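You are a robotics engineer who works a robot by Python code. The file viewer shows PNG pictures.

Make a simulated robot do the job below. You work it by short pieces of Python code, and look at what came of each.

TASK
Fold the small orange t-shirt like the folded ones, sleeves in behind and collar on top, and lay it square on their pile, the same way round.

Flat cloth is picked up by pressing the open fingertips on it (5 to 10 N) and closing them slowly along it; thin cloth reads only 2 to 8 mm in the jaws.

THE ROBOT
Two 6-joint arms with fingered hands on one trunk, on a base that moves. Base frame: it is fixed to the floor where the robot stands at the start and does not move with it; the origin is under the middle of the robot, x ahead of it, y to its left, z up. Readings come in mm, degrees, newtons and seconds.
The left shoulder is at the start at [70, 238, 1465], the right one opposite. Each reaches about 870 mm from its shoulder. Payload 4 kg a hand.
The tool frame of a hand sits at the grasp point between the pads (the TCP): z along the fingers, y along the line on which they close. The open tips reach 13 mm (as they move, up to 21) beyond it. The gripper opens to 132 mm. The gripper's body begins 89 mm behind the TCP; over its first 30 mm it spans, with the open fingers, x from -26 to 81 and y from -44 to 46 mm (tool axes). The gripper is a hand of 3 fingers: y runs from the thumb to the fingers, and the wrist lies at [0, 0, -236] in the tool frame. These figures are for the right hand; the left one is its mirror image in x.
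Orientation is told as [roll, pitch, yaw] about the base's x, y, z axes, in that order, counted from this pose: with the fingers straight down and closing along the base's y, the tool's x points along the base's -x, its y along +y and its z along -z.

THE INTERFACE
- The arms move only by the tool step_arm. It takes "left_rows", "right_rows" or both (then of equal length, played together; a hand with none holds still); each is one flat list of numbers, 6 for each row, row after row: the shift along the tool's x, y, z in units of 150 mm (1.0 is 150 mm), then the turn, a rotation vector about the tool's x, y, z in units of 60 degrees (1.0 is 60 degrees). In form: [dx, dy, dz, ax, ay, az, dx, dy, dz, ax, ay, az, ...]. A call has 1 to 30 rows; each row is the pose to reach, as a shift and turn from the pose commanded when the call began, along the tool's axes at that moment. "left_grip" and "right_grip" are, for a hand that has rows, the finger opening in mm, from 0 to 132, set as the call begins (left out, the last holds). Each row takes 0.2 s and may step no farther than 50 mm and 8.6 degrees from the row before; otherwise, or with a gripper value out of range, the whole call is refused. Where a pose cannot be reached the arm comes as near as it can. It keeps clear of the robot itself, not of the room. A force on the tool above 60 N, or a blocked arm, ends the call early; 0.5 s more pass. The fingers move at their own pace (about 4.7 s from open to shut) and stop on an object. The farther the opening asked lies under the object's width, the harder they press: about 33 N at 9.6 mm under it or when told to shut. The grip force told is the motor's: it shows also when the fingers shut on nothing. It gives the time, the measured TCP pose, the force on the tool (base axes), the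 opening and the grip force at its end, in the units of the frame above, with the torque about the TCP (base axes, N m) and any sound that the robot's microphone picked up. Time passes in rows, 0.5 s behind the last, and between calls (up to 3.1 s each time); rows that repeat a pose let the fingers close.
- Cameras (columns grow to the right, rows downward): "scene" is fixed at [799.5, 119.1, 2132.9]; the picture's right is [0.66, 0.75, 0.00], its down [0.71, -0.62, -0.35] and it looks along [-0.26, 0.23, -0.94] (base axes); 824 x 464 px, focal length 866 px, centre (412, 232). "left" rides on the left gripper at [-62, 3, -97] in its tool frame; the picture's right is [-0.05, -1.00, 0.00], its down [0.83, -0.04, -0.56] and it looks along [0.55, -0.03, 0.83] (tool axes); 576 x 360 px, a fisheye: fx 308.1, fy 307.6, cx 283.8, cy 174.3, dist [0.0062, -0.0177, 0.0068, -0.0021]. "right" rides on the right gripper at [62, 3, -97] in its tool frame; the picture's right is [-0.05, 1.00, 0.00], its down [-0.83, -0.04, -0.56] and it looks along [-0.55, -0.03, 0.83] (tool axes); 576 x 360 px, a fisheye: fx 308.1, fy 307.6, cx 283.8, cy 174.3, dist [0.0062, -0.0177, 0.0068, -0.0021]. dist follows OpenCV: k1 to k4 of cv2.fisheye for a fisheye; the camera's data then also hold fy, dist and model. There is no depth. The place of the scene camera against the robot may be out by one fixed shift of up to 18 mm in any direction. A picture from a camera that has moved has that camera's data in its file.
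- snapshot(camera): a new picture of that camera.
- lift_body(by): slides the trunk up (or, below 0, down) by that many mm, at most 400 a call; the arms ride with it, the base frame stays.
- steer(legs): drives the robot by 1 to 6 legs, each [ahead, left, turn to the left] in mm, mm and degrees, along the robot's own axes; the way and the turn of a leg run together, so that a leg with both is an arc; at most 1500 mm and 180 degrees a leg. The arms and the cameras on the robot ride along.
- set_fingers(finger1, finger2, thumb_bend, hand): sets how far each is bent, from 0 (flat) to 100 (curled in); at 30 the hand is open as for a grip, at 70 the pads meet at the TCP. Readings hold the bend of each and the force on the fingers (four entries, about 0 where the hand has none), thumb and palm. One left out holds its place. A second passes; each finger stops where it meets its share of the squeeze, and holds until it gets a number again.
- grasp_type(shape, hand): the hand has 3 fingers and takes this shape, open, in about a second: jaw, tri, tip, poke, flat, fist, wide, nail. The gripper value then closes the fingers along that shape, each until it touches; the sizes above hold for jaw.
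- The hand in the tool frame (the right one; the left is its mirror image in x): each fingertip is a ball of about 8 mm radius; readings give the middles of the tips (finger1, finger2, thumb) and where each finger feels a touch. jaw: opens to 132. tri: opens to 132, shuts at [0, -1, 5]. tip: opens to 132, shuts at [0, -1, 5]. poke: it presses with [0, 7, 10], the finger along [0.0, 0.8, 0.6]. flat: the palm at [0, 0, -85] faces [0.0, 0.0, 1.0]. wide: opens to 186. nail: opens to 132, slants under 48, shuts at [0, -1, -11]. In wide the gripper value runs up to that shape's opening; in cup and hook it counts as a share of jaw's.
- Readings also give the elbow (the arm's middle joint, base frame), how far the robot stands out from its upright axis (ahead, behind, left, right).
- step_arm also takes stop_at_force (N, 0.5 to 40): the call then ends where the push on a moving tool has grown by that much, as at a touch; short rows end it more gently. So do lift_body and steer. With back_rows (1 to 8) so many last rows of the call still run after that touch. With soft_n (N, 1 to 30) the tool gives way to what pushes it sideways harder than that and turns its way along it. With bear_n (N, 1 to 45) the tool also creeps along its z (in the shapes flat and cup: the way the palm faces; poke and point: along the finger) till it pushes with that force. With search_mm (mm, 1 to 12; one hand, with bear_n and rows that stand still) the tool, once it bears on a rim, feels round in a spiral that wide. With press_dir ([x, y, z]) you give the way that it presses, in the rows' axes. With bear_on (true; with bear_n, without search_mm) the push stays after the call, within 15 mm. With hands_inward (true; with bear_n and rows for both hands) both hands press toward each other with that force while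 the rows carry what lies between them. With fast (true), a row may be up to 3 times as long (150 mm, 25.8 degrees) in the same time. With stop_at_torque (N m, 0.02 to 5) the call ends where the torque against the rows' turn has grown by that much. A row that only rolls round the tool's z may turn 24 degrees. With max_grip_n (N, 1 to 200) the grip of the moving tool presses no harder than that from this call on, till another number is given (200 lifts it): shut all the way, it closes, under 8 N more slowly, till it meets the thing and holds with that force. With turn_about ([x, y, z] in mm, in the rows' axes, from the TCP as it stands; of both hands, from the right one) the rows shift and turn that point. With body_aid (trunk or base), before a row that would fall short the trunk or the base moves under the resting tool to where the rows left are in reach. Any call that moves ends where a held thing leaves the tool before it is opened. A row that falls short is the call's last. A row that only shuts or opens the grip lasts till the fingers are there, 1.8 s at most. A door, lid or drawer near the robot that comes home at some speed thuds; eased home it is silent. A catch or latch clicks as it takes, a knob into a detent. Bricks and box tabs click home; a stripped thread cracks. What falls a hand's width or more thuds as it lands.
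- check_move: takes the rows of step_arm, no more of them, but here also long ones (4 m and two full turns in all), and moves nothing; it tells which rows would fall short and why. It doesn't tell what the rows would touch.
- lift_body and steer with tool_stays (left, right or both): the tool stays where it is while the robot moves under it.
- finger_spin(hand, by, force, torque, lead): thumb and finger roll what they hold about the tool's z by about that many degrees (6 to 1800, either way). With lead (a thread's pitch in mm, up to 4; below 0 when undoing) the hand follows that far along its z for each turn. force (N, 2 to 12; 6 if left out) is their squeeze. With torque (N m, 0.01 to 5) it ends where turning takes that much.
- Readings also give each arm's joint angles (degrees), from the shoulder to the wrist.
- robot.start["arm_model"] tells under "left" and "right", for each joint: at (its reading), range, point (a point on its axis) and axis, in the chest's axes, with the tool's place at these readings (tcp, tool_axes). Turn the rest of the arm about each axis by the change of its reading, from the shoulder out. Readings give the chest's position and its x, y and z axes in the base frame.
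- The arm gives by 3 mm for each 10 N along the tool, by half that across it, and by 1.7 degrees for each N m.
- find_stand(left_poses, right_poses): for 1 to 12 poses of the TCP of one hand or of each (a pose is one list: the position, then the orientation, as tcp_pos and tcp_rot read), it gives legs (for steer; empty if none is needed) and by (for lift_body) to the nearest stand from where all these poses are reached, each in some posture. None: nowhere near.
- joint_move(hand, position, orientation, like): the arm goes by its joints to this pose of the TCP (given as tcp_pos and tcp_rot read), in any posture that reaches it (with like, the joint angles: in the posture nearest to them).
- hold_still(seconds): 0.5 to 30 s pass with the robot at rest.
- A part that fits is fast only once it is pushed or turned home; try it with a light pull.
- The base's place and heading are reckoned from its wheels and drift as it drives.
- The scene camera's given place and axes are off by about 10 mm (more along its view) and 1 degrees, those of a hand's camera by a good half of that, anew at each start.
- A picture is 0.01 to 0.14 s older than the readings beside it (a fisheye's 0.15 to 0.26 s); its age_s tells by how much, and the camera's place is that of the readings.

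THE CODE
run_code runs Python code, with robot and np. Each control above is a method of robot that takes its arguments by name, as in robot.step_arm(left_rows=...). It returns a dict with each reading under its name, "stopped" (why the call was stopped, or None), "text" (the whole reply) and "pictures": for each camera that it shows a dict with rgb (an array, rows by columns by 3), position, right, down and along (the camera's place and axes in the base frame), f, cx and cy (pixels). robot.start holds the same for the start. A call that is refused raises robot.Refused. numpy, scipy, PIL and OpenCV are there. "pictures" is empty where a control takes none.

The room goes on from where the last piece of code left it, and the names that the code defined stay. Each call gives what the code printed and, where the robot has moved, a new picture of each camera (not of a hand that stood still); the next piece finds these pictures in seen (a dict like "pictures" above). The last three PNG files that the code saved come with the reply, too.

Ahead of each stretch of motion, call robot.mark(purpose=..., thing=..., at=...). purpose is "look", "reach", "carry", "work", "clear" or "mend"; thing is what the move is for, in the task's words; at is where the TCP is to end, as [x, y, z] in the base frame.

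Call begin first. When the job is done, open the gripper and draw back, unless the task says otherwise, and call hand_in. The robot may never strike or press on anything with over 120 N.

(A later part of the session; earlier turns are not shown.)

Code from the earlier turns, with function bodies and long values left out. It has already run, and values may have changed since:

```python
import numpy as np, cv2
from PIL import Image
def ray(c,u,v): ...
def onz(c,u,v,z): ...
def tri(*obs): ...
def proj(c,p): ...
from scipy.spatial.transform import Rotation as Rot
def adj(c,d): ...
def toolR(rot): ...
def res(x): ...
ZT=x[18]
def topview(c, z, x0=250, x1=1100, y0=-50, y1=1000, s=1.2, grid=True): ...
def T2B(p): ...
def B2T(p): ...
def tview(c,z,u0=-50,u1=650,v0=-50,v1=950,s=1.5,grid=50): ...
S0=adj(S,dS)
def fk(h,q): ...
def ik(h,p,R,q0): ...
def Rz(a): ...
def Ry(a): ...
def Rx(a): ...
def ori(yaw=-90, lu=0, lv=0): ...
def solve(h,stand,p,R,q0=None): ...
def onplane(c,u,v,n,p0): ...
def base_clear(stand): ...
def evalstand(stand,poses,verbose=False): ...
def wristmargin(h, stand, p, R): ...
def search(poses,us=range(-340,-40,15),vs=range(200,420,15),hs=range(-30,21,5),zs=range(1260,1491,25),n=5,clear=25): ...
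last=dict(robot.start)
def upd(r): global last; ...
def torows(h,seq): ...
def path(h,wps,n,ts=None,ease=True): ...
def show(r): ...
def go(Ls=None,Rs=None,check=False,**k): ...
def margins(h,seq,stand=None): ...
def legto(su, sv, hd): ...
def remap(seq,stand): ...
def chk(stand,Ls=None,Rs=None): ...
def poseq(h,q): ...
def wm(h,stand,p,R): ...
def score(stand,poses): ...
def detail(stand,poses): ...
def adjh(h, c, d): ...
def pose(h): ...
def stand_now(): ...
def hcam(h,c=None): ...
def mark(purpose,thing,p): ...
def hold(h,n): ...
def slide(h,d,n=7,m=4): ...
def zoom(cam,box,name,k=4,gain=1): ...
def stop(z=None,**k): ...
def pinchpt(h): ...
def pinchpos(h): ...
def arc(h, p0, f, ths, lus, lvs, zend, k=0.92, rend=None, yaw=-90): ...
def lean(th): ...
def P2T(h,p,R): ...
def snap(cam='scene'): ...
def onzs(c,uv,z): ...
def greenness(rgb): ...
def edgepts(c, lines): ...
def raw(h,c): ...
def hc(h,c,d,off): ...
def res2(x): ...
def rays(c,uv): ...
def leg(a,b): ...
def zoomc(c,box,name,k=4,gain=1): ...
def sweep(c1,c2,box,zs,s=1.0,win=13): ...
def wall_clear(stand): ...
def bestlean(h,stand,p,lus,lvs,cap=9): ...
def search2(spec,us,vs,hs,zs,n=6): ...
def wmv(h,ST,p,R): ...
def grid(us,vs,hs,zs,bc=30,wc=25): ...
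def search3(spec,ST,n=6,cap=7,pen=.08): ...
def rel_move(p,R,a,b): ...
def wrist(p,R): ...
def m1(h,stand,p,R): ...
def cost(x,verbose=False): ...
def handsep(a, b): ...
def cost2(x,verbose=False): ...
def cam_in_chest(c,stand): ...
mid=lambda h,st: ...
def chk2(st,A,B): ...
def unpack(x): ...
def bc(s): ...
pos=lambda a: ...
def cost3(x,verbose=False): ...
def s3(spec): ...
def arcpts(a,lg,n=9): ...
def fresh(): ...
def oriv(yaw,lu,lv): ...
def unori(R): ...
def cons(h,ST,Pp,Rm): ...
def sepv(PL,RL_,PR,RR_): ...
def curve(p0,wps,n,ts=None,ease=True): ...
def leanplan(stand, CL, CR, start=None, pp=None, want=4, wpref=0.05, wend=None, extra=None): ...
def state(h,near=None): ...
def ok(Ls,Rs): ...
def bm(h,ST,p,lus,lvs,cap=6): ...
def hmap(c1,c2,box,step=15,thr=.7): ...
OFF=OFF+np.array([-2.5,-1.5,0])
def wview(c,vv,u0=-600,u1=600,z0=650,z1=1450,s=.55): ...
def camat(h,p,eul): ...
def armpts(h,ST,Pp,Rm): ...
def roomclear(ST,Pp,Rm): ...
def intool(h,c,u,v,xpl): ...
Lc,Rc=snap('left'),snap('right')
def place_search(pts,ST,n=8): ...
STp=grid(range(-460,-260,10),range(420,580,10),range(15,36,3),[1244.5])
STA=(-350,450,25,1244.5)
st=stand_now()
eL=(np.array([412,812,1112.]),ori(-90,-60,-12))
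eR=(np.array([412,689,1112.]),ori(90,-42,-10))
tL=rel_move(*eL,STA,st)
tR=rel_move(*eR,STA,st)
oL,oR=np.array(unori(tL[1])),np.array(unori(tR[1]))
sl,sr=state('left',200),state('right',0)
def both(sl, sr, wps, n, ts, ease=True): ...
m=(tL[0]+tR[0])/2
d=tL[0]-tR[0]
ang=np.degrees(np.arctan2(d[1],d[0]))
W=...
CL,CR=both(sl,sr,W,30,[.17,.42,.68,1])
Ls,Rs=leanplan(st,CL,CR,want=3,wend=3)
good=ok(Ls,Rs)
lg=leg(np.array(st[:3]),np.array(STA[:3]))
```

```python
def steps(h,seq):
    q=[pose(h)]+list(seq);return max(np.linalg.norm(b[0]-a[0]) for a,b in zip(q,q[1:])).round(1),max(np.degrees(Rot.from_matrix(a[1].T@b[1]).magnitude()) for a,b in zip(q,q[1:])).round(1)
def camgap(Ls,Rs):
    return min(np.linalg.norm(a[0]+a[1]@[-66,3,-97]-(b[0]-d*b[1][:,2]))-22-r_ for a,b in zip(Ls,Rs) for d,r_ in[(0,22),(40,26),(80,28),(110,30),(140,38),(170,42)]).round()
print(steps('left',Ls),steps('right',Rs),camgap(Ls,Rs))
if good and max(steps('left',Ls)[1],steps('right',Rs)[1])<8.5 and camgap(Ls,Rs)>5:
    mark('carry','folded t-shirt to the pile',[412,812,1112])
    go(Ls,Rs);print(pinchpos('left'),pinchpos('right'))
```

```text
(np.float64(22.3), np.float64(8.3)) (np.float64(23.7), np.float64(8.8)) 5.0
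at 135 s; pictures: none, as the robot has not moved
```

```python
CS=np.array([(0,22),(40,26),(80,28),(110,30),(140,38),(170,42)],float)
def camgapv(Pp,Rm):
    cam=Pp[0]+Rm[0]@np.array([-66,3,-97.]);B=Pp[1][:,None]-CS[None,:,:1]*Rm[1][:,None,:,2]
    return (np.linalg.norm(cam[:,None]-B,axis=-1)-22-CS[:,1]).min(1)
eL=(np.array([412,812,1112.]),ori(-90,-60,-8));eR=(np.array([412,689,1112.]),ori(90,-42,-16))
tL=rel_move(*eL,STA,st);tR=rel_move(*eR,STA,st);oL,oR=np.array(unori(tL[1])),np.array(unori(tR[1]));oL[0]%=360
W=[[302,358,870,3,61.7,182,-6,-2,2,-8,-42],[318,345,975,6,61.7,188,-25,8,6,-20,-35],[370,280,1075,16,61.7,oL[0]-22,-45,18,oR[0]-20,-35,-12],[*m,ang,61.7,*oL,*oR]]
CL,CR=both(sl,sr,W,36,[.17,.42,.68,1])
Ls,Rs=leanplan(st,CL,CR,want=3,wend=3,extra=lambda Pp,Rm:pos(16-camgapv(Pp,Rm))*.5)
print(steps('left',Ls),steps('right',Rs),camgap(Ls,Rs),pinchpt('left'),pinchpt('right'))
k=19
if ok(Ls[:k],Rs[:k]) and max(steps('left',Ls)[1],steps('right',Rs)[1])<8.5 and camgap(Ls,Rs)>8:
    mark('carry','folded t-shirt to the pile',[412,812,1112])
    go(Ls[:k],Rs[:k]);print(pinchpos('left'),pinchpos('right'))
```

```text
left margin [5, 4, 4, 4, 3, 3, 3, 3, 3, 3, 3, 3, 3, 3, 3, 3, 3, 3, 3, 3, 3, 3, 3, 3, 3, 3, 3, 3, 3, 3, 3, 3, 3, 3, 4, 4] lean [[-1.0, -8.0], [-20.0, 19.0], [-51.0, 38.0]]
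right margin [3, 3, 3, 3, 3, 3, 3, 3, 3, 3, 3, 3, 3, 3, 3, 3, 3, 3, 3, 3, 3, 3, 3, 3, 3, 3, 3, 3, 3, 3, 3, 3, 4, 5, 6, 8] lean [[-1.0, -46.0], [-28.0, -40.0], [-40.0, 21.0]]
sep 49.0
(np.float64(18.5), np.float64(4.8)) (np.float64(19.8), np.float64(6.5)) 20.0 [ 0.325 -7.025  3.825] [-0.025 -1.275  3.625]
every row is in reach
t 139.0 stopped None stand [-236.4  565.4  -29.3 1244.5]
left [ 397.9  330.8 1030. ] [  24.6   12.  -161.8] F [-1.3, -0.2, -0.8] w 6.0 gf 33.6 ff [0.1, 0.1, 0.2, 0.0, 0.0, 0.0] q [45.0, -15.3, 0.0, 88.3, -6.6, -106.9, -40.3]
right [ 275.   313.6 1027. ] [ 32.2 -36.5  14. ] F [2.6, 1.5, -1.6] w 5.3 gf 32.6 ff [0.0, 0.0, 0.0, 0.0, 0.0, 0.1] q [39.9, -15.3, 0.0, 86.1, 38.1, -112.7, -115.5]
[ 397.99294278  335.07454087 1024.84122877] [ 277.17307604  314.68814939 1023.9060439 ]
at 139 s; pictures: scene, right, left
```

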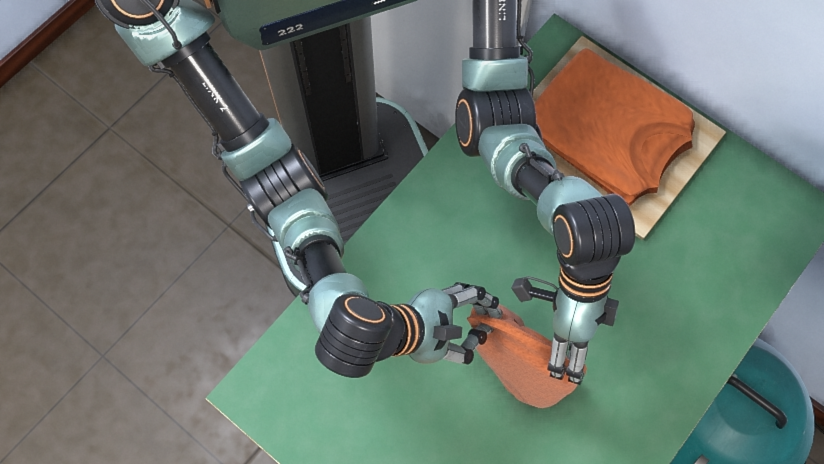

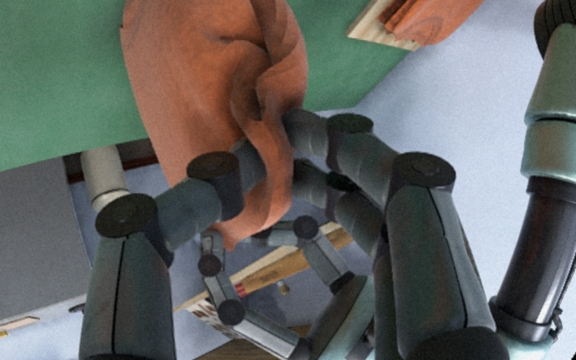

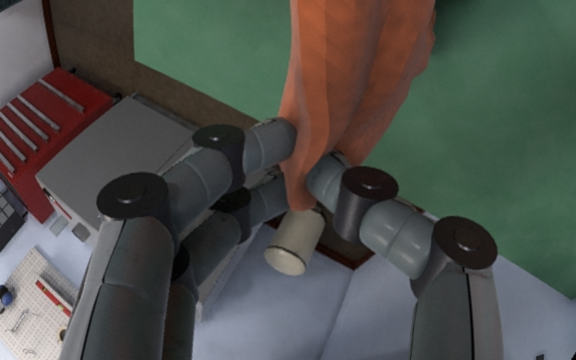

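```python
if ok(Ls[k:],Rs[k:]):
    go(Ls[k:],Rs[k:]);print(pinchpos('left'),pinchpos('right'))
    st=stand_now();lg=leg(np.array(st[:3]),np.array(STA[:3]))
    p,R=rel_move(*pose('left'),st,STA);print(p.round(),roomclear(STA,p[None],R[None]))
    if roomclear(STA,p[None],R[None])[0]>35:
        r=upd(robot.steer(legs=[lg],stop_at_force=12));show(r);print(pinchpos('left'),pinchpos('right'))
```

```text
every row is in reach
t 144.8 stopped None stand [-236.4  565.4  -29.3 1244.5]
left [ 501.5  156.7 1119.7] [  60.5    4.  -137.5] F [-0.1, 1.0, -1.8] w 5.6 gf 32.8 ff [0.1, 0.1, 0.0, 0.1, 0.1, 0.0] q [61.4, -19.0, 0.0, 53.9, -6.3, -55.5, -8.4]
right [ 399.9   87.7 1113.6] [-43.1 -12.   46.9] F [0.3, 1.3, -1.2] w 5.4 gf 33.2 ff [0.1, 0.0, 0.2, 0.1, 0.0, 0.0] q [60.1, -17.1, 0.0, 66.4, -17.5, -82.9, -154.9]
[ 501.96949811  156.89292617 1113.81187218] [ 403.12571425   84.51020651 1112.51522673]
[ 413.  811. 1120.] [52.48124296]
t 152.8 stopped None stand [-351.2  444.2   23.8 1244.5]
left [ 412.6  794.7 1120.4] [ 60.6   4.  -84.1] F [-0.3, -0.2, -1.5] w 5.3 gf 32.8 ff [0.0, 0.1, 0.0, 0.0, 0.1, 0.0] q [61.3, -19.0, 0.0, 54.0, -6.3, -55.5, -8.5]
right [ 406.9  672.1 1113.4] [-43.2 -12.1 100.2] F [-0.8, 1.6, -1.3] w 5.4 gf 33.6 ff [0.0, 0.0, 0.0, 0.1, 0.1, 0.0] q [59.9, -17.2, 0.0, 66.6, -17.5, -82.9, -154.9]
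[ 412.24918956  795.10458173 1114.6004722 ] [ 410.90344532  673.23724643 1111.86459815]
at 153 s; pictures: scene, right, left
```

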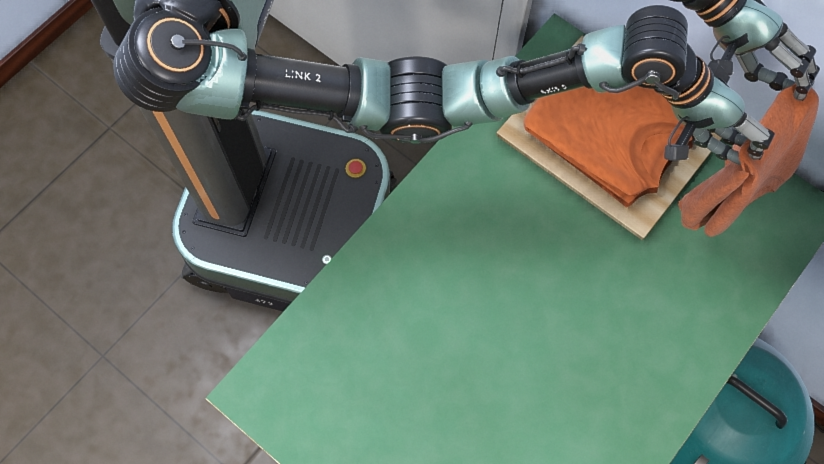

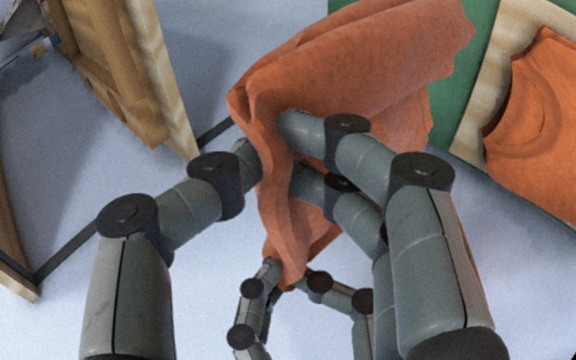

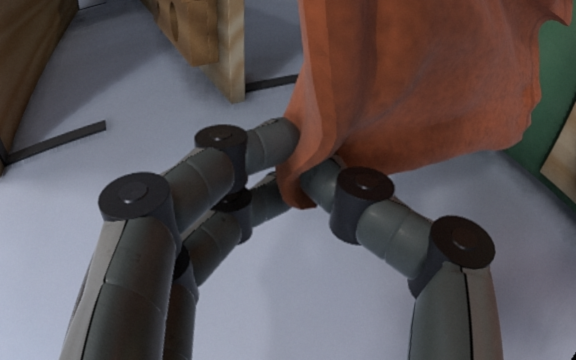

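```python
Lc,Rc,Sc=snap('left'),snap('right'),snap();V7={'left':Lc,'right':Rc,'scene':Sc}
zoomc(Sc,(640,40,824,260),'s.png',5,1.1);zoomc(Rc,(220,0,576,300),'r.png',3,1.2);zoomc(Lc,(250,0,576,240),'l.png',4,1.5)
print('board far-left corner, right cam',B2T(onz(Rc,449,150,ZT+12)).round(1))
print('tips in scene',[proj(Sc,T2B(pose(h)[0]+pose(h)[1]@np.array(t_))).round(1) for h in('left','right') for t_ in last[h+'_fingertips']])
```

```text
board far-left corner, right cam [369.4 882.8 813.2]
tips in scene [array([[790.5, 102.5]]), array([[798.3,  89.4]]), array([[783.9,  96.3]]), array([[730. , 166.8]]), array([[737.8, 151. ]]), array([[745.1, 160.6]])]
at 154 s; pictures: s.png, r.png, l.png
```

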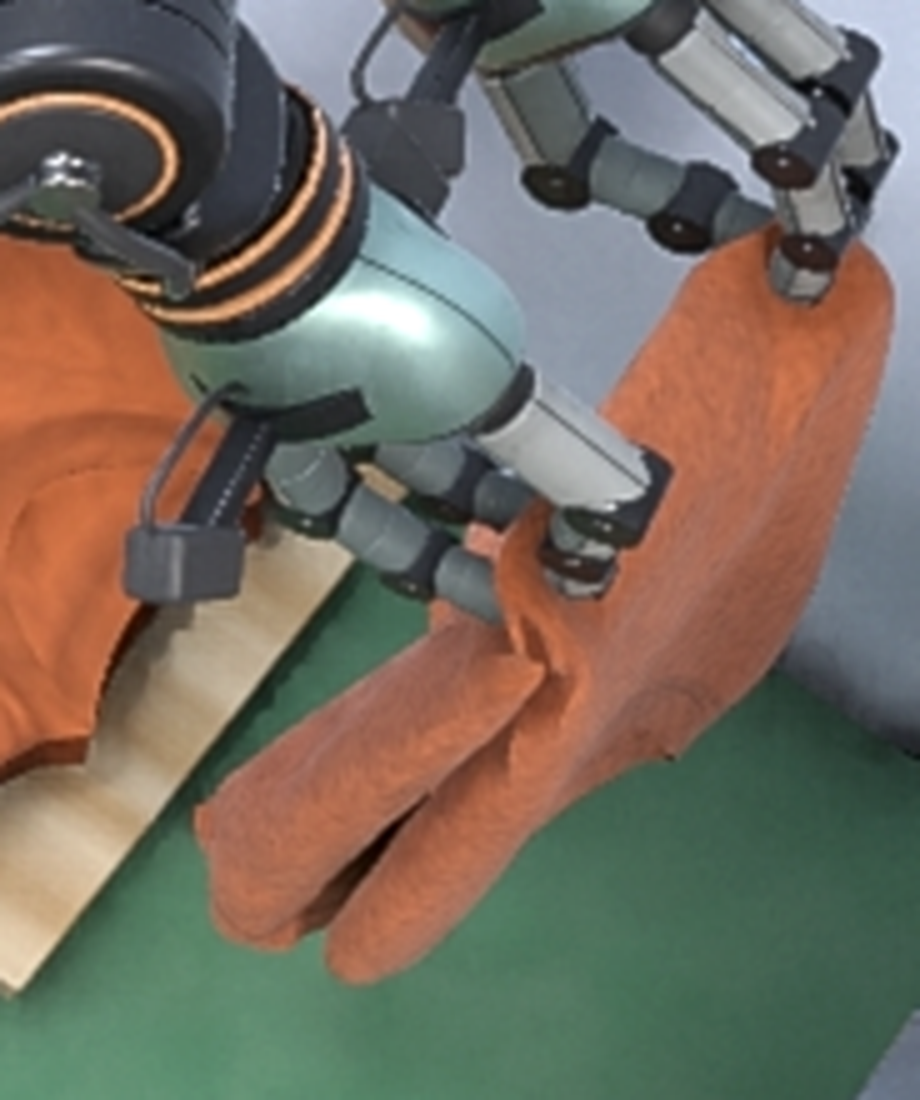

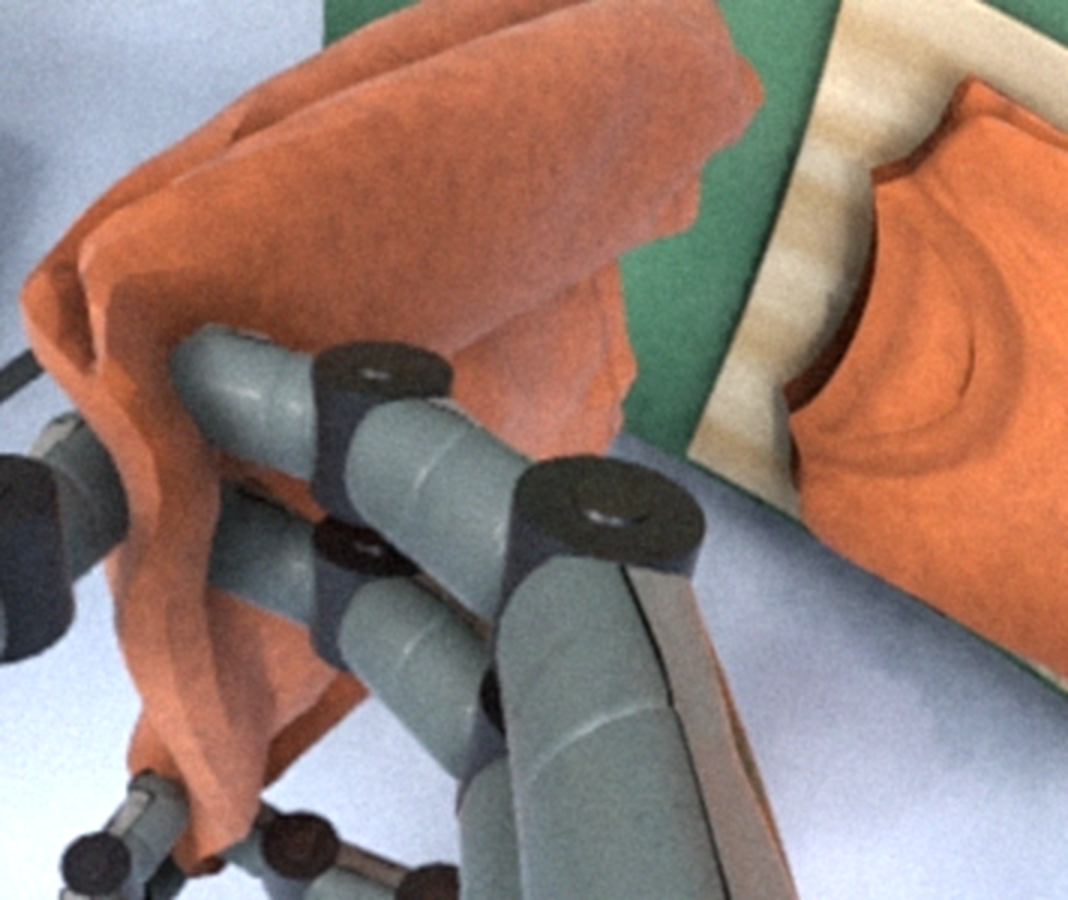

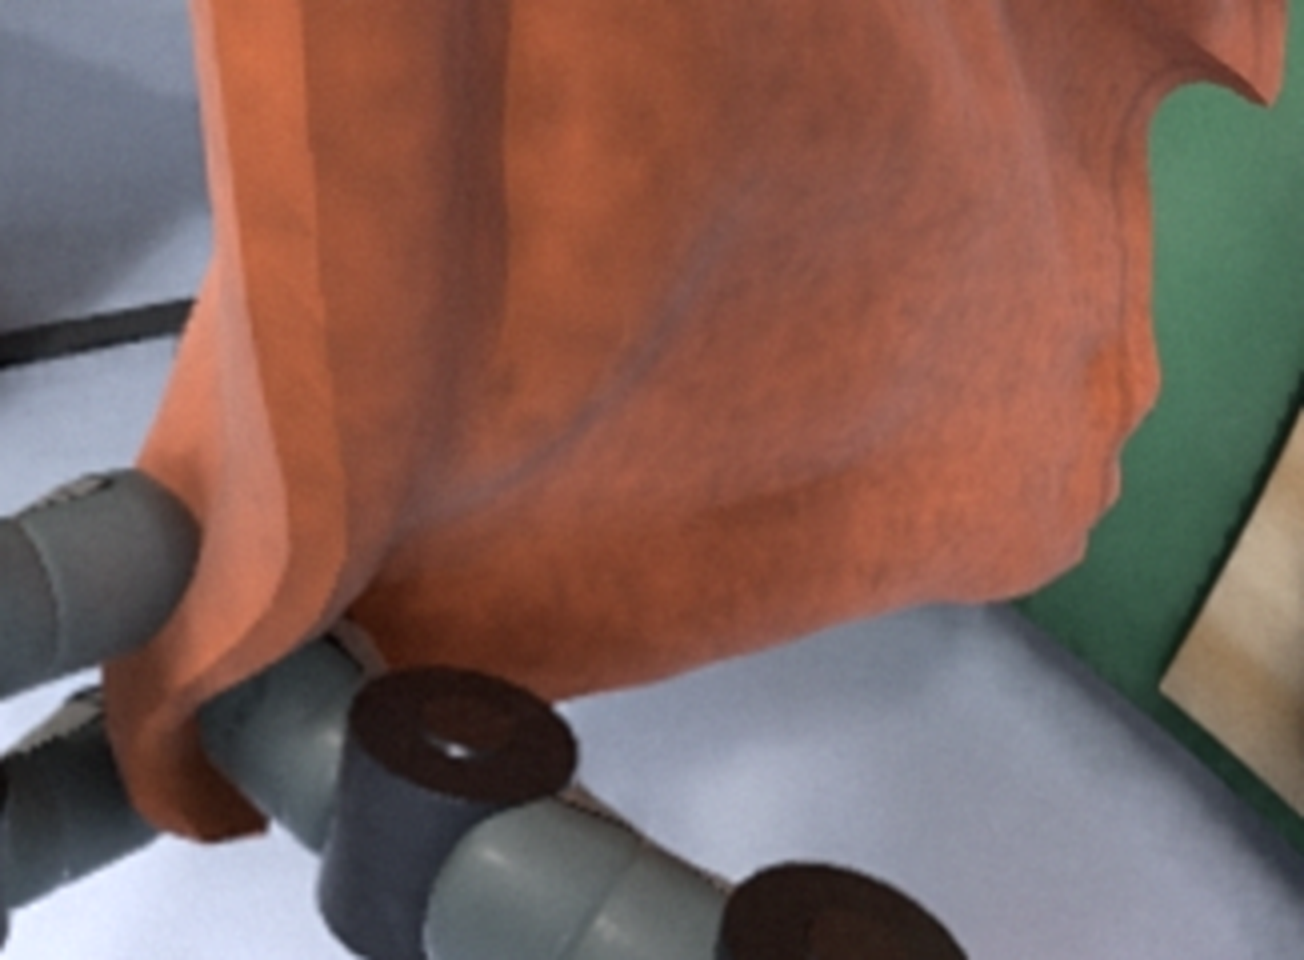

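```python
print('left cam corner',B2T(onz(Lc,540,172,ZT+12)).round(1))
print('right cam: collar tips of pile',[B2T(onz(Rc,u,v,848)).round(1) for u,v in[(513,61),(483.5,137),(541,38)]],' scene',[B2T(onz(S0,u-.5,v-.5,848)).round(1) for u,v in[(657.5,187),(691,140),(631,195)]])
OFF=OFF+np.array([-1,-11.5,0]);Lc,Rc=snap('left'),snap('right');print(pinchpos('left'),pinchpos('right'),np.round(stand_now(),1))
def triT(*o):p,e=tri(*o);return B2T(p).round(),e
print('near hem corner',triT((Sc,679,202),(Rc,473.5,31.5)),triT((Sc,679,202),(Lc,567,25)))
for z in(865,880,900):print(z,[B2T(onz(Sc,u,v,z)).round()[:2].tolist() for u,v in[(679,202),(692,228),(712,236),(746,206),(774,191),(796,171)]],'L',[B2T(onz(Lc,u,v,z)).round()[:2].tolist() for u,v in[(567,25),(540,24),(539,95),(520,138)]])
print(tri((Rc,199,161),(Lc,234,101)),B2T(tri((Rc,199,161),(Lc,234,101))[0]))
```

```text
left cam corner [366.2 878.1 813.2]
right cam: collar tips of pile [array([336.9, 705.1, 848. ]), array([334. , 809.6, 848. ]), array([317.6, 668.2, 848. ])]  scene [array([339. , 714.1, 848. ]), array([334.4, 820.8, 848. ]), array([313.7, 674.9, 848. ])]
[ 413.24918956  806.60458173 1114.6004722 ] [ 411.90344532  684.73724643 1111.86459815] [-350.2  455.7   23.8 1244.5]
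near hem corner (array([382., 690., 892.]), [0.2, 0.2]) (array([390., 727., 830.]), [9.6, 9.6])
865 [[382.0, 705.0], [422.0, 680.0], [454.0, 689.0], [468.0, 767.0], [489.0, 818.0], [498.0, 871.0]] L [[393.0, 731.0], [418.0, 742.0], [398.0, 803.0], [398.0, 851.0]]
880 [[382.0, 697.0], [422.0, 673.0], [453.0, 681.0], [467.0, 758.0], [488.0, 809.0], [497.0, 861.0]] L [[390.0, 731.0], [414.0, 742.0], [395.0, 800.0], [395.0, 845.0]]
900 [[382.0, 686.0], [421.0, 662.0], [452.0, 671.0], [466.0, 746.0], [486.0, 796.0], [495.0, 848.0]] L [[387.0, 732.0], [409.0, 741.0], [391.0, 795.0], [391.0, 837.0]]
(array([ 916.9, 1028.6, 1049.3]), [2.9, 2.9]) [ 639.18701466  898.11703597 1049.3       ]
at 154 s; pictures: none, as the robot has not moved
```

```python
st=stand_now();sl,sr=state('left',270),state('right',90);print(sl.round(),sr.round())
W=[[392,767,1040,90,61.5,270,-50,-12,90,-32,-14]]
CL,CR=both(sl,sr,W,9,[1])
def ex(stands):
    return lambda Pp,Rm:np.concatenate([pos(16-camgapv(Pp,Rm))*.5]+[pos(36-roomclear(s_,Pp[0]+[s_[0]-st[0],0,0],Rm[0]))*.3 for s_ in stands])
BK=172
Ls,Rs=leanplan(st,CL,CR,want=4,wend=.3,extra=ex([st,(st[0]-BK,)+st[1:],(st[0]-BK/2,)+st[1:]]))
print(steps('left',Ls),steps('right',Rs),camgap(Ls,Rs),[roomclear((st[0]-b,)+st[1:],(Ls[-1][0]-[b,0,0])[None],Ls[-1][1][None]).round() for b in(0,60,120,BK)])
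# the last stretch, from the stand behind
stB=(st[0]-BK,)+st[1:];sl2=np.r_[CL[-1][:3]-[BK,0,0],270,unori(Ls[-1][1])[1:]];sr2=np.r_[CR[-1][:3]-[BK,0,0],90,unori(Rs[-1][1])[1:]]
CL2,CR2=both(sl2,sr2,[[160,769,965,90,61.5,270,-40,-12,90,-25,-12],[110,769,878,90,61.5,270,-30,-12,90,-15,-12]],14,[.5,1])
L2,R2=leanplan(stB,CL2,CR2,start=[sl2[4:],sr2[4:]],want=4,extra=lambda Pp,Rm:np.r_[pos(16-camgapv(Pp,Rm))*.5,pos(36-roomclear(stB,Pp[0],Rm[0]))*.3])
good=ok(Ls,Rs)
```

```text
[ 413.  807. 1115.  269.  -60.   -7.] [ 412.  685. 1112.   89.  -42.  -16.]
left margin [4, 4, 5, 5, 5, 5, 6, 6, 6] lean [[-60.0, -7.0], [-55.0, -9.0], [-51.0, -10.0]]
right margin [6, 6, 6, 6, 6, 6, 6, 6, 6] lean [[-42.0, -16.0], [-36.0, -16.0], [-32.0, -15.0]]
sep 45.0
(np.float64(11.1), np.float64(1.5)) (np.float64(10.6), np.float64(1.5)) 16.0 [array([40.]), array([40.]), array([40.]), array([40.])]
left margin [6, 5, 5, 4, 4, 4, 4, 4, 4, 4, 4, 4, 4, 4] lean [[-50.0, -10.0], [-35.0, -9.0], [-25.0, -9.0]]
right margin [5, 4, 4, 4, 4, 4, 4, 4, 4, 4, 4, 4, 4, 4] lean [[-31.0, -16.0], [-13.0, -15.0], [-3.0, -15.0]]
sep 45.0
every row is in reach
at 154 s; pictures: scene
```

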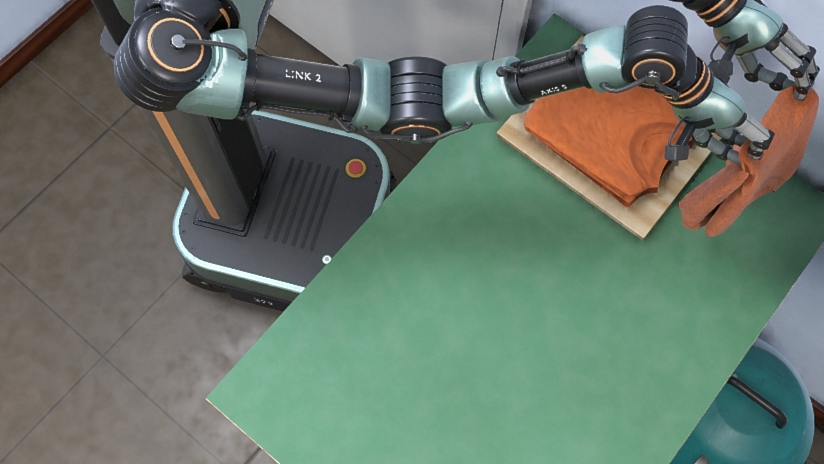

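```python
if good:
    mark('carry','folded t-shirt onto the pile',[110,830,878])
    go(Ls,Rs)
    a=np.array(stand_now()[:3]);r=upd(robot.steer(legs=[leg(a,a+[-BK,0,0])],stop_at_force=10));show(r);print(pinchpos('left'),pinchpos('right'))
    Lc,Rc,Sc=snap('left'),snap('right'),snap();zoomc(Sc,(520,0,780,260),'s.png',4,1.1)
```

```text
t 156.0 stopped None stand [-350.2  455.8   23.8 1244.5]
left [ 393.3  827.6 1045.2] [ 51.2   6.1 -82.2] F [0.0, -0.8, -1.2] w 5.4 gf 32.9 ff [0.0, 0.0, 0.1, 0.1, 0.0, 0.0] q [58.9, -17.7, 0.0, 50.6, -10.2, -58.8, -7.2]
right [ 388.7  704.4 1042.2] [-32.9 -13.   98.3] F [-0.6, 1.6, -0.8] w 5.6 gf 33.5 ff [0.0, 0.0, 0.1, 0.0, 0.0, 0.0] q [59.8, -17.4, 0.0, 57.3, -14.0, -82.8, -150.7]
t 159.9 stopped None stand [-525.8  463.3   23.9 1244.5]
left [ 217.3  830.9 1045.3] [ 51.2   6.  -82.1] F [-0.1, -0.7, -1.2] w 5.4 gf 32.7 ff [0.0, 0.0, 0.0, 0.0, 0.0, 0.0] q [59.0, -17.7, 0.0, 50.3, -10.1, -58.6, -7.1]
right [ 212.8  707.6 1042.3] [-33.  -13.   98.4] F [-0.6, 1.7, -1.2] w 5.6 gf 32.6 ff [0.0, 0.1, 0.0, 0.0, 0.0, 0.1] q [59.9, -17.4, 0.0, 57.1, -14.0, -82.6, -150.6]
[ 215.96104948  831.38401249 1039.64165812] [ 216.3658825   708.53359807 1040.12486557]
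at 160 s; pictures: scene, right, left, s.png
```

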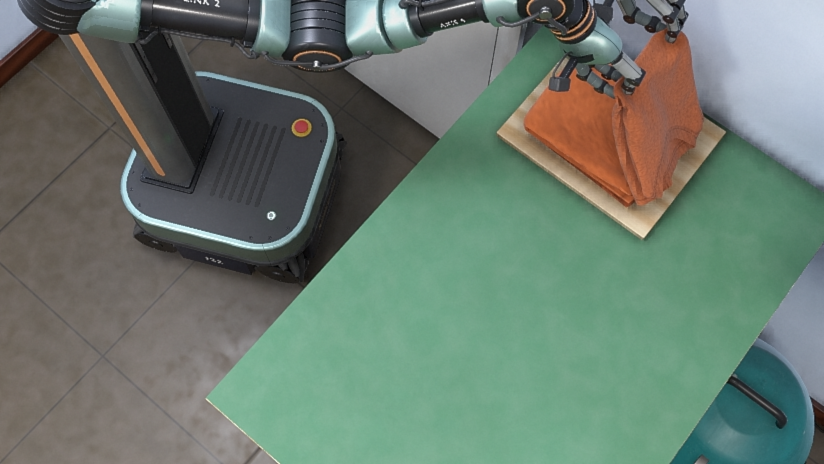

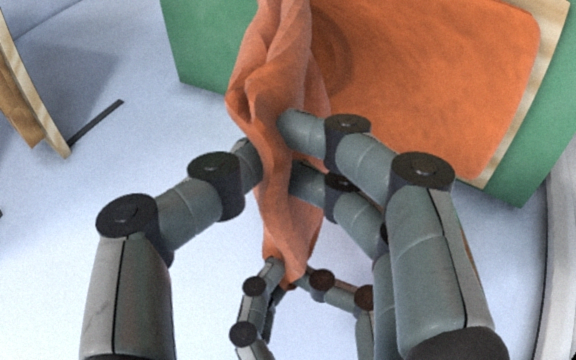

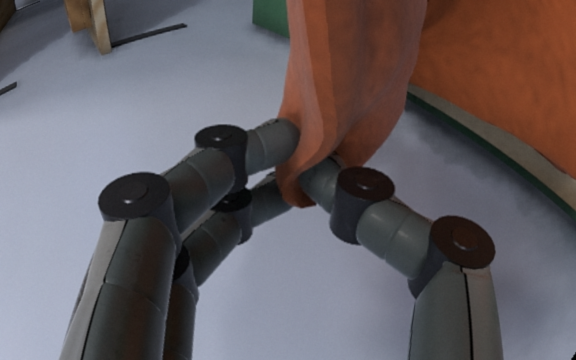

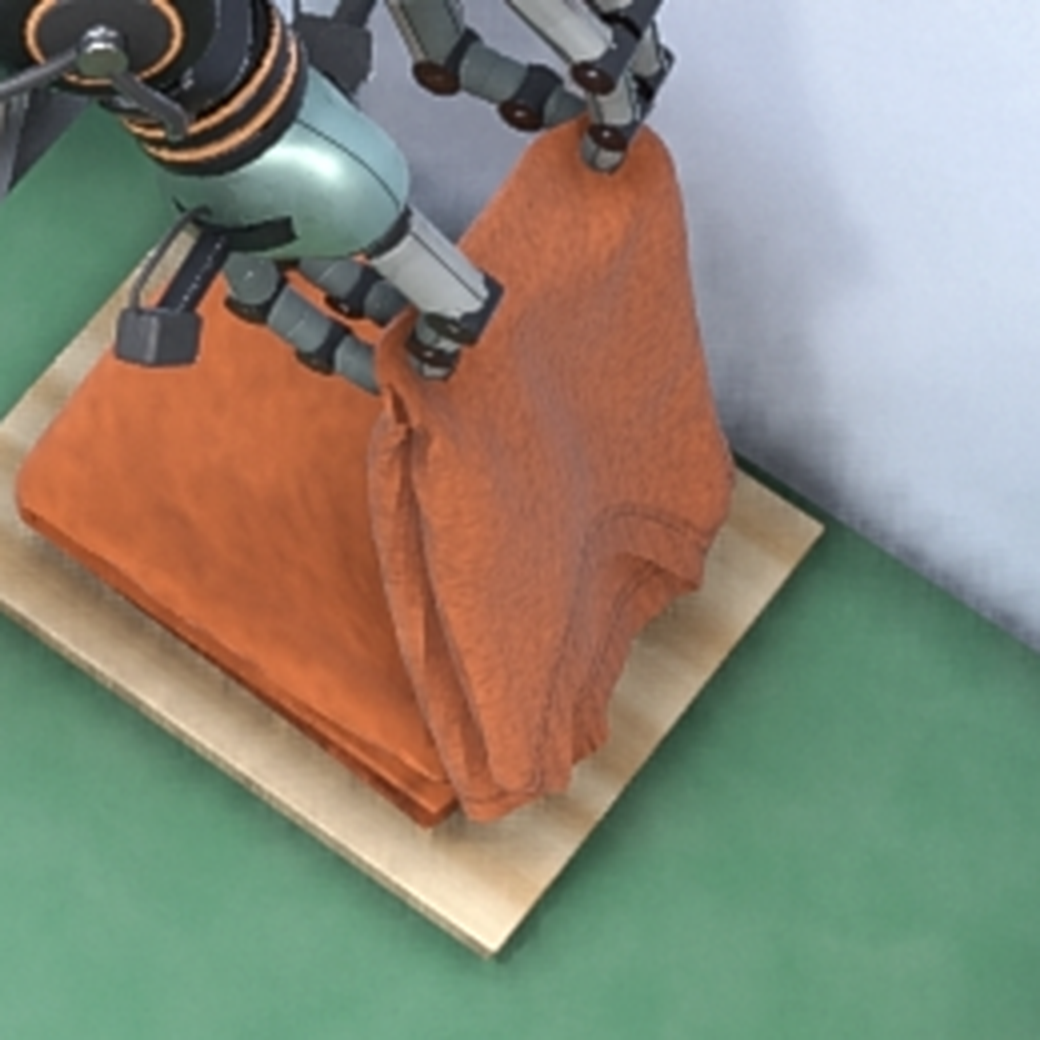

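```python
def pileoutline(im,u0,u1,v0,v1,s):
    pts=[(580,48.5),(586,48.5),(620,70),(660,91),(692,110),(693,125),(691.5,140),(672,158),(657.5,187),(645,189),(632,195),(590,172),(525,127),(524,121),(548,83)]
    q=B2T(onzs(S0,np.array(pts)-.5,849));xy=np.stack([(v1-q[:,1])*s,(u1-q[:,0])*s],1).astype(np.int32)
    cv2.polylines(im,[xy],True,(0,0,255),1);return im
def pview(c,z,name='top.png',s=3):
    Image.fromarray(pileoutline(tview(c,z,40,400,620,920,s,grid=25),40,400,620,920,s)).save(name)
pview(Sc,868);pview(S0,849,'top0.png')
print('near-left board corner by right cam',B2T(onz(Rc,484,190,ZT+12)).round(1),'(69,894)')
print('tips in scene',[proj(Sc,T2B(pose(h)[0]+pose(h)[1]@np.array(t_))).round(1) for h in('left','right') for t_ in last[h+'_fingertips']])
```

```text
near-left board corner by right cam [ 65.1 900.5 813.2] (69,894)
tips in scene [array([[667.4,  36.9]]), array([[674.6,  24.8]]), array([[662. ,  30.6]]), array([[610.8,  92.5]]), array([[619.1,  78.4]]), array([[624.7,  87.6]])]
at 160 s; pictures: top.png, top0.png
```

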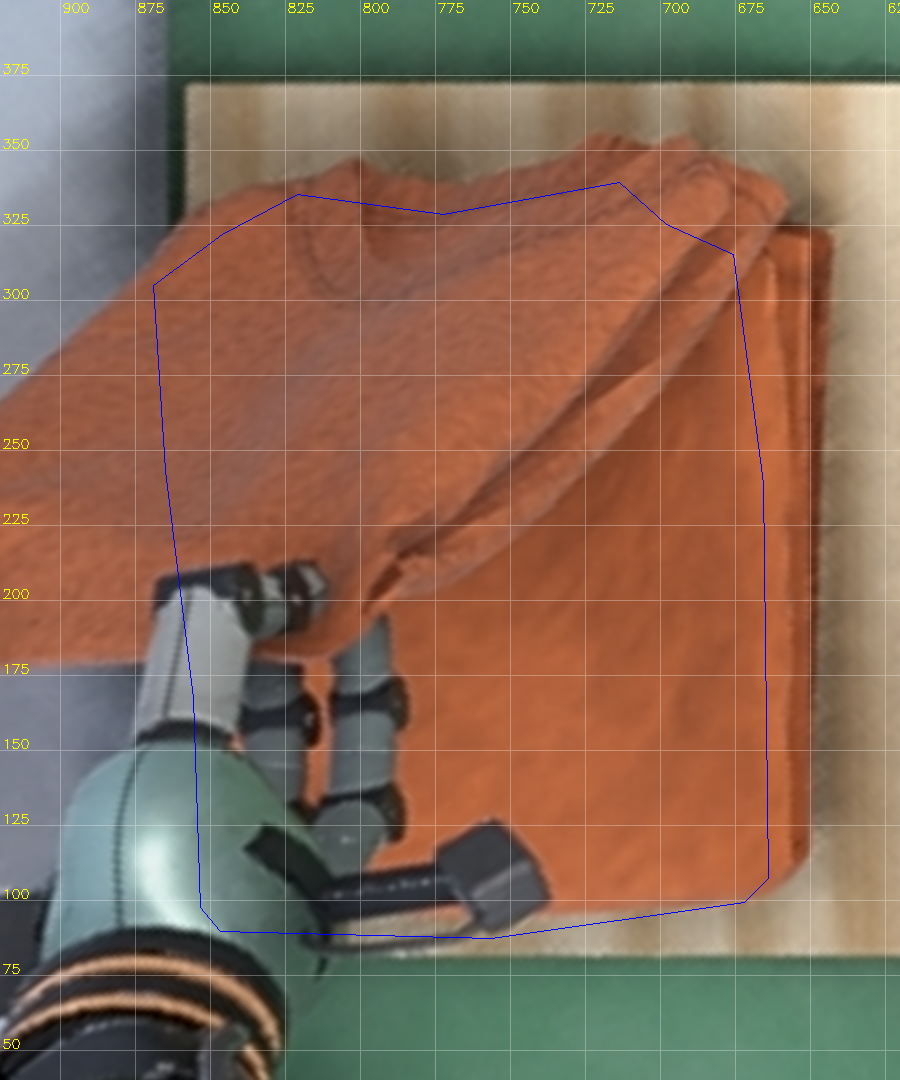

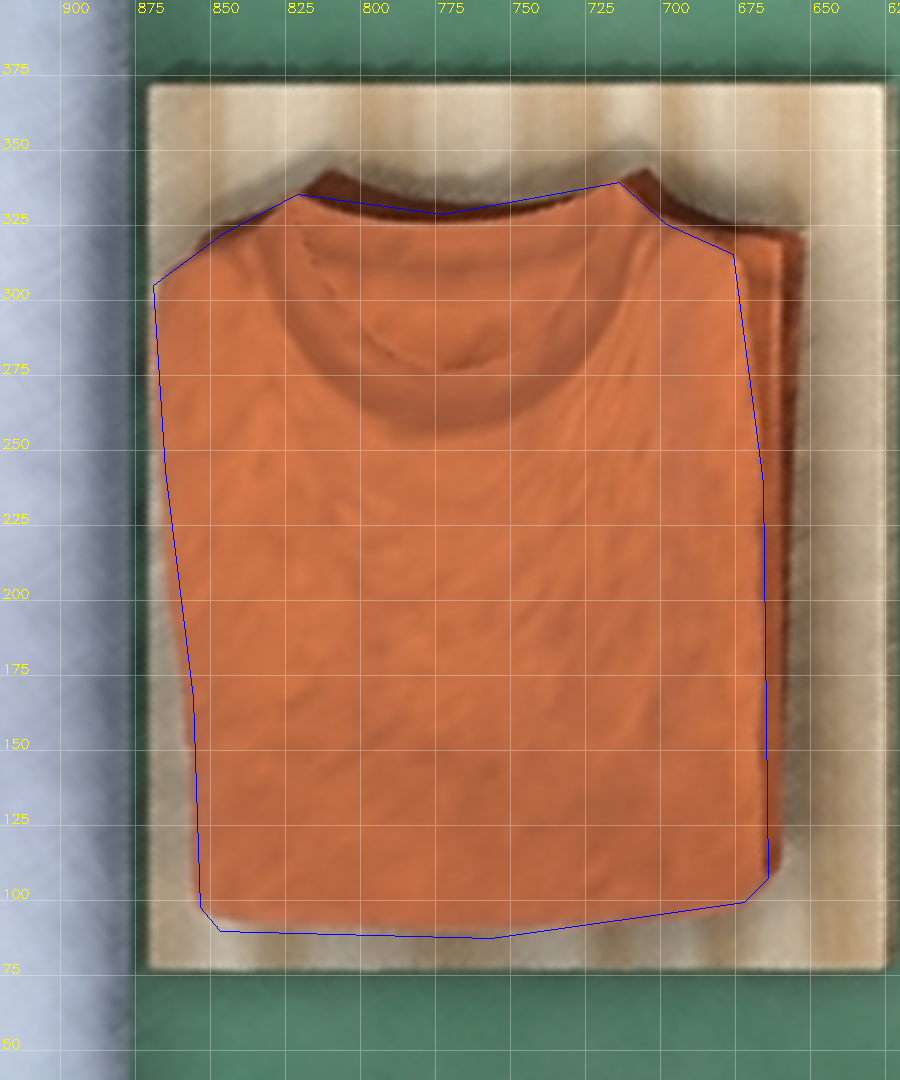

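```python
c=snap()
pview(c,868,'a.png')
st=stand_now(); sl,sr=state('left',270),state('right',90)
print(st,sl,sr)
from PIL import Image
Image.fromarray(c['rgb']).resize((1648,928),Image.LANCZOS).save('b.png')
```

```text
(np.float64(-525.7729615196075), np.float64(463.26230023295716), np.float64(23.9), 1244.5) [ 215.96104948  831.38401249 1039.64165812  270.31602196  -50.75794247   -9.90366279] [ 216.3658825   708.53359807 1040.12486557   90.0780296   -32.03066884  -15.43817815]
at 160 s; pictures: a.png, b.png
```

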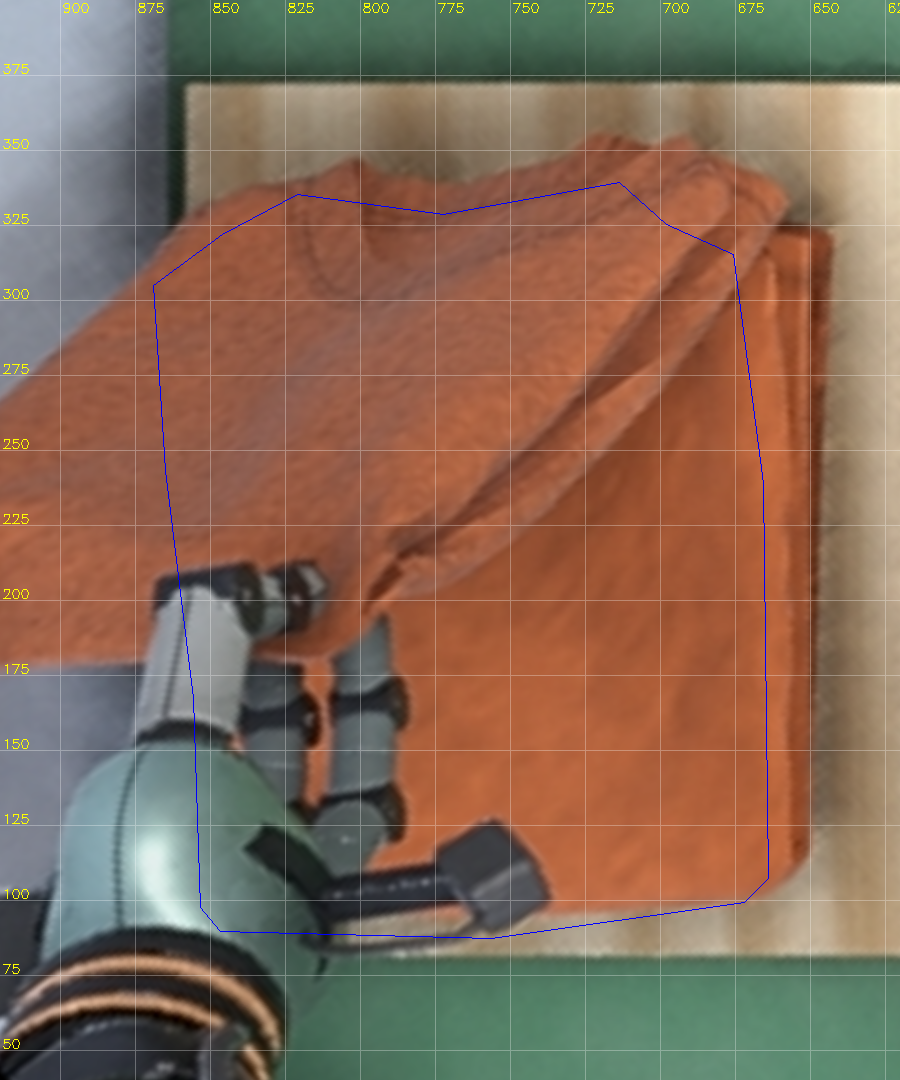

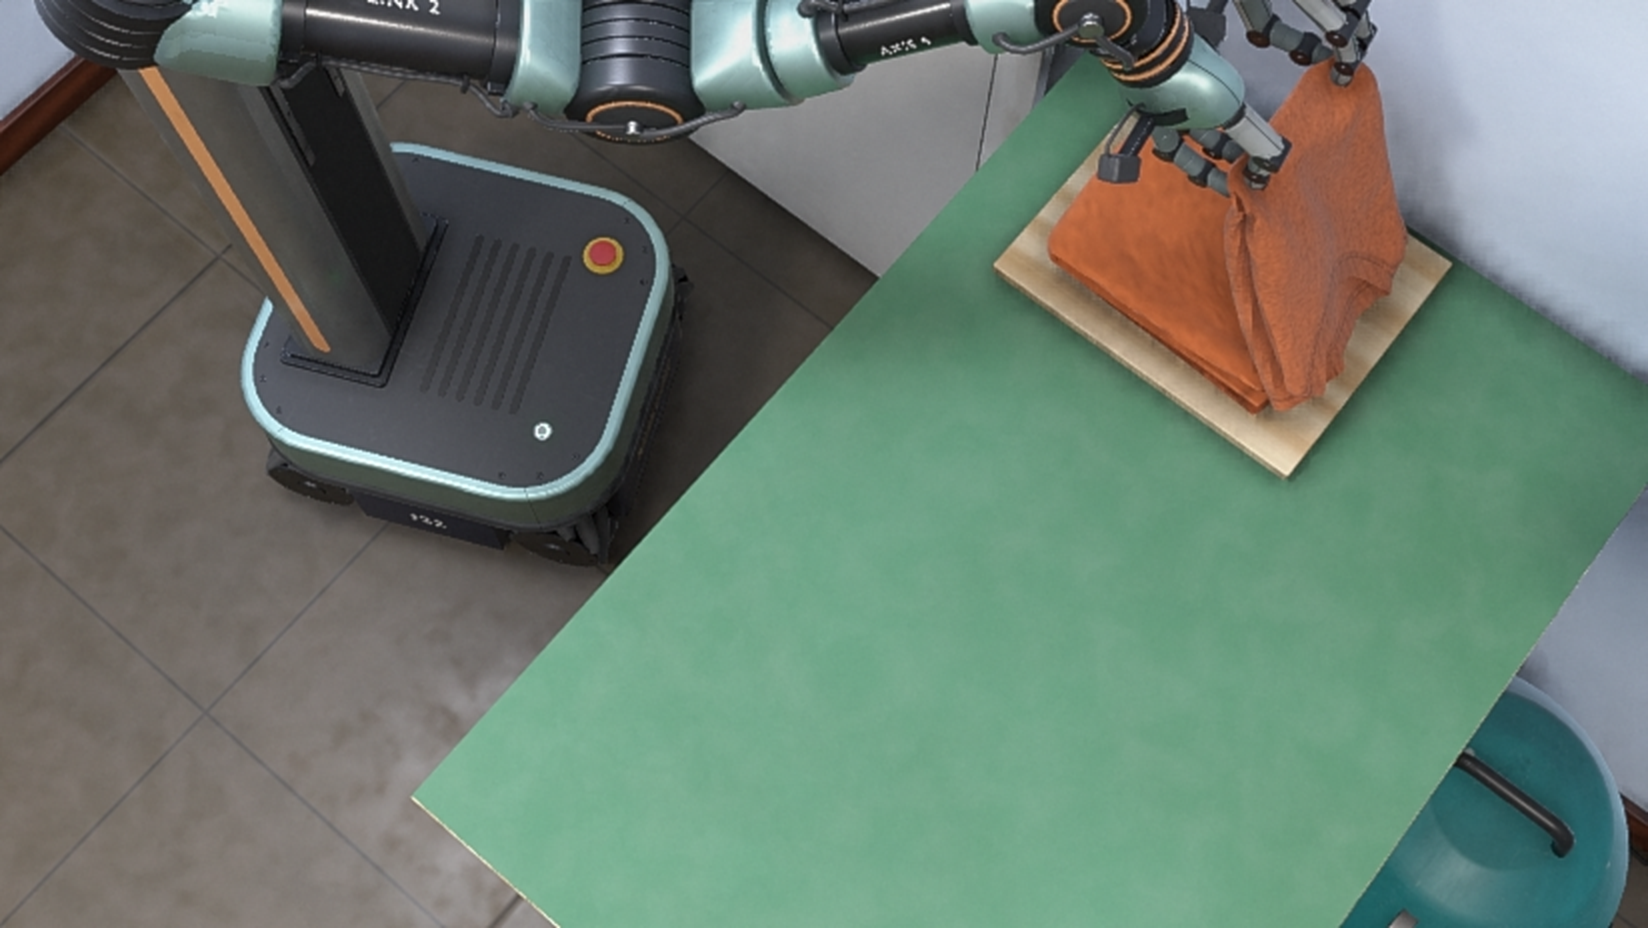

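```python
st=stand_now(); sl,sr=state('left',270),state('right',90)
CL,CR=both(sl,sr,[[158,769,968,90,61.5,270,-40,-12,90,-25,-12],[113,768,880,90,61.5,270,-32,-12,90,-18,-12]],14,[.5,1])
Ls,Rs=leanplan(st,CL,CR,want=4,extra=lambda Pp,Rm:np.r_[pos(16-camgapv(Pp,Rm))*.5,pos(36-roomclear(st,Pp[0],Rm[0]))*.3])
print(np.hypot(350-CL[:,0],CL[:,2]-860).round())
if ok(Ls,Rs):
    mark('carry','folded t-shirt onto the pile',[113,768,880])
    go(Ls,Rs)
    c=snap(); pview(c,866,'a.png')
    print(state('left',270),state('right',90))
```

```text
left margin [4, 4, 4, 4, 4, 4, 4, 4, 4, 4, 4, 4, 4, 4] lean [[-50.0, -10.0], [-32.0, -9.0], [-23.0, -9.0]]
right margin [5, 5, 4, 4, 4, 4, 4, 4, 4, 4, 4, 4, 4, 4] lean [[-31.0, -15.0], [-15.0, -16.0], [-6.0, -16.0]]
sep 45.0
[223. 222. 221. 220. 219. 220. 220. 222. 224. 226. 229. 232. 235. 238.]
every row is in reach
t 163.3 stopped None stand [-525.5  463.3   23.9 1244.6]
left [117.  828.7 885. ] [ 23.4   8.1 -86.5] F [0.7, -1.6, 1.1] w 5.8 gf 33.1 ff [0.0, 0.0, 0.1, 0.0, 0.0, 0.0] q [51.0, -16.6, 0.0, 48.3, -14.2, -75.7, -11.1]
right [111.  704.9 883.3] [ -6.  -15.7  91.7] F [-0.3, 2.0, 0.4] w 5.8 gf 32.7 ff [0.0, 0.1, 0.1, 0.0, 0.1, 0.0] q [49.7, -16.6, 0.0, 52.4, -1.2, -89.2, -145.3]
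[112.98288588 828.97966941 880.64368454 270.0100497  -23.15133503  -8.81919278] [112.47108908 705.44631356 880.06327585  90.07328062  -5.75543899 -15.78930225]
at 163 s; pictures: scene, right, left, a.png
```

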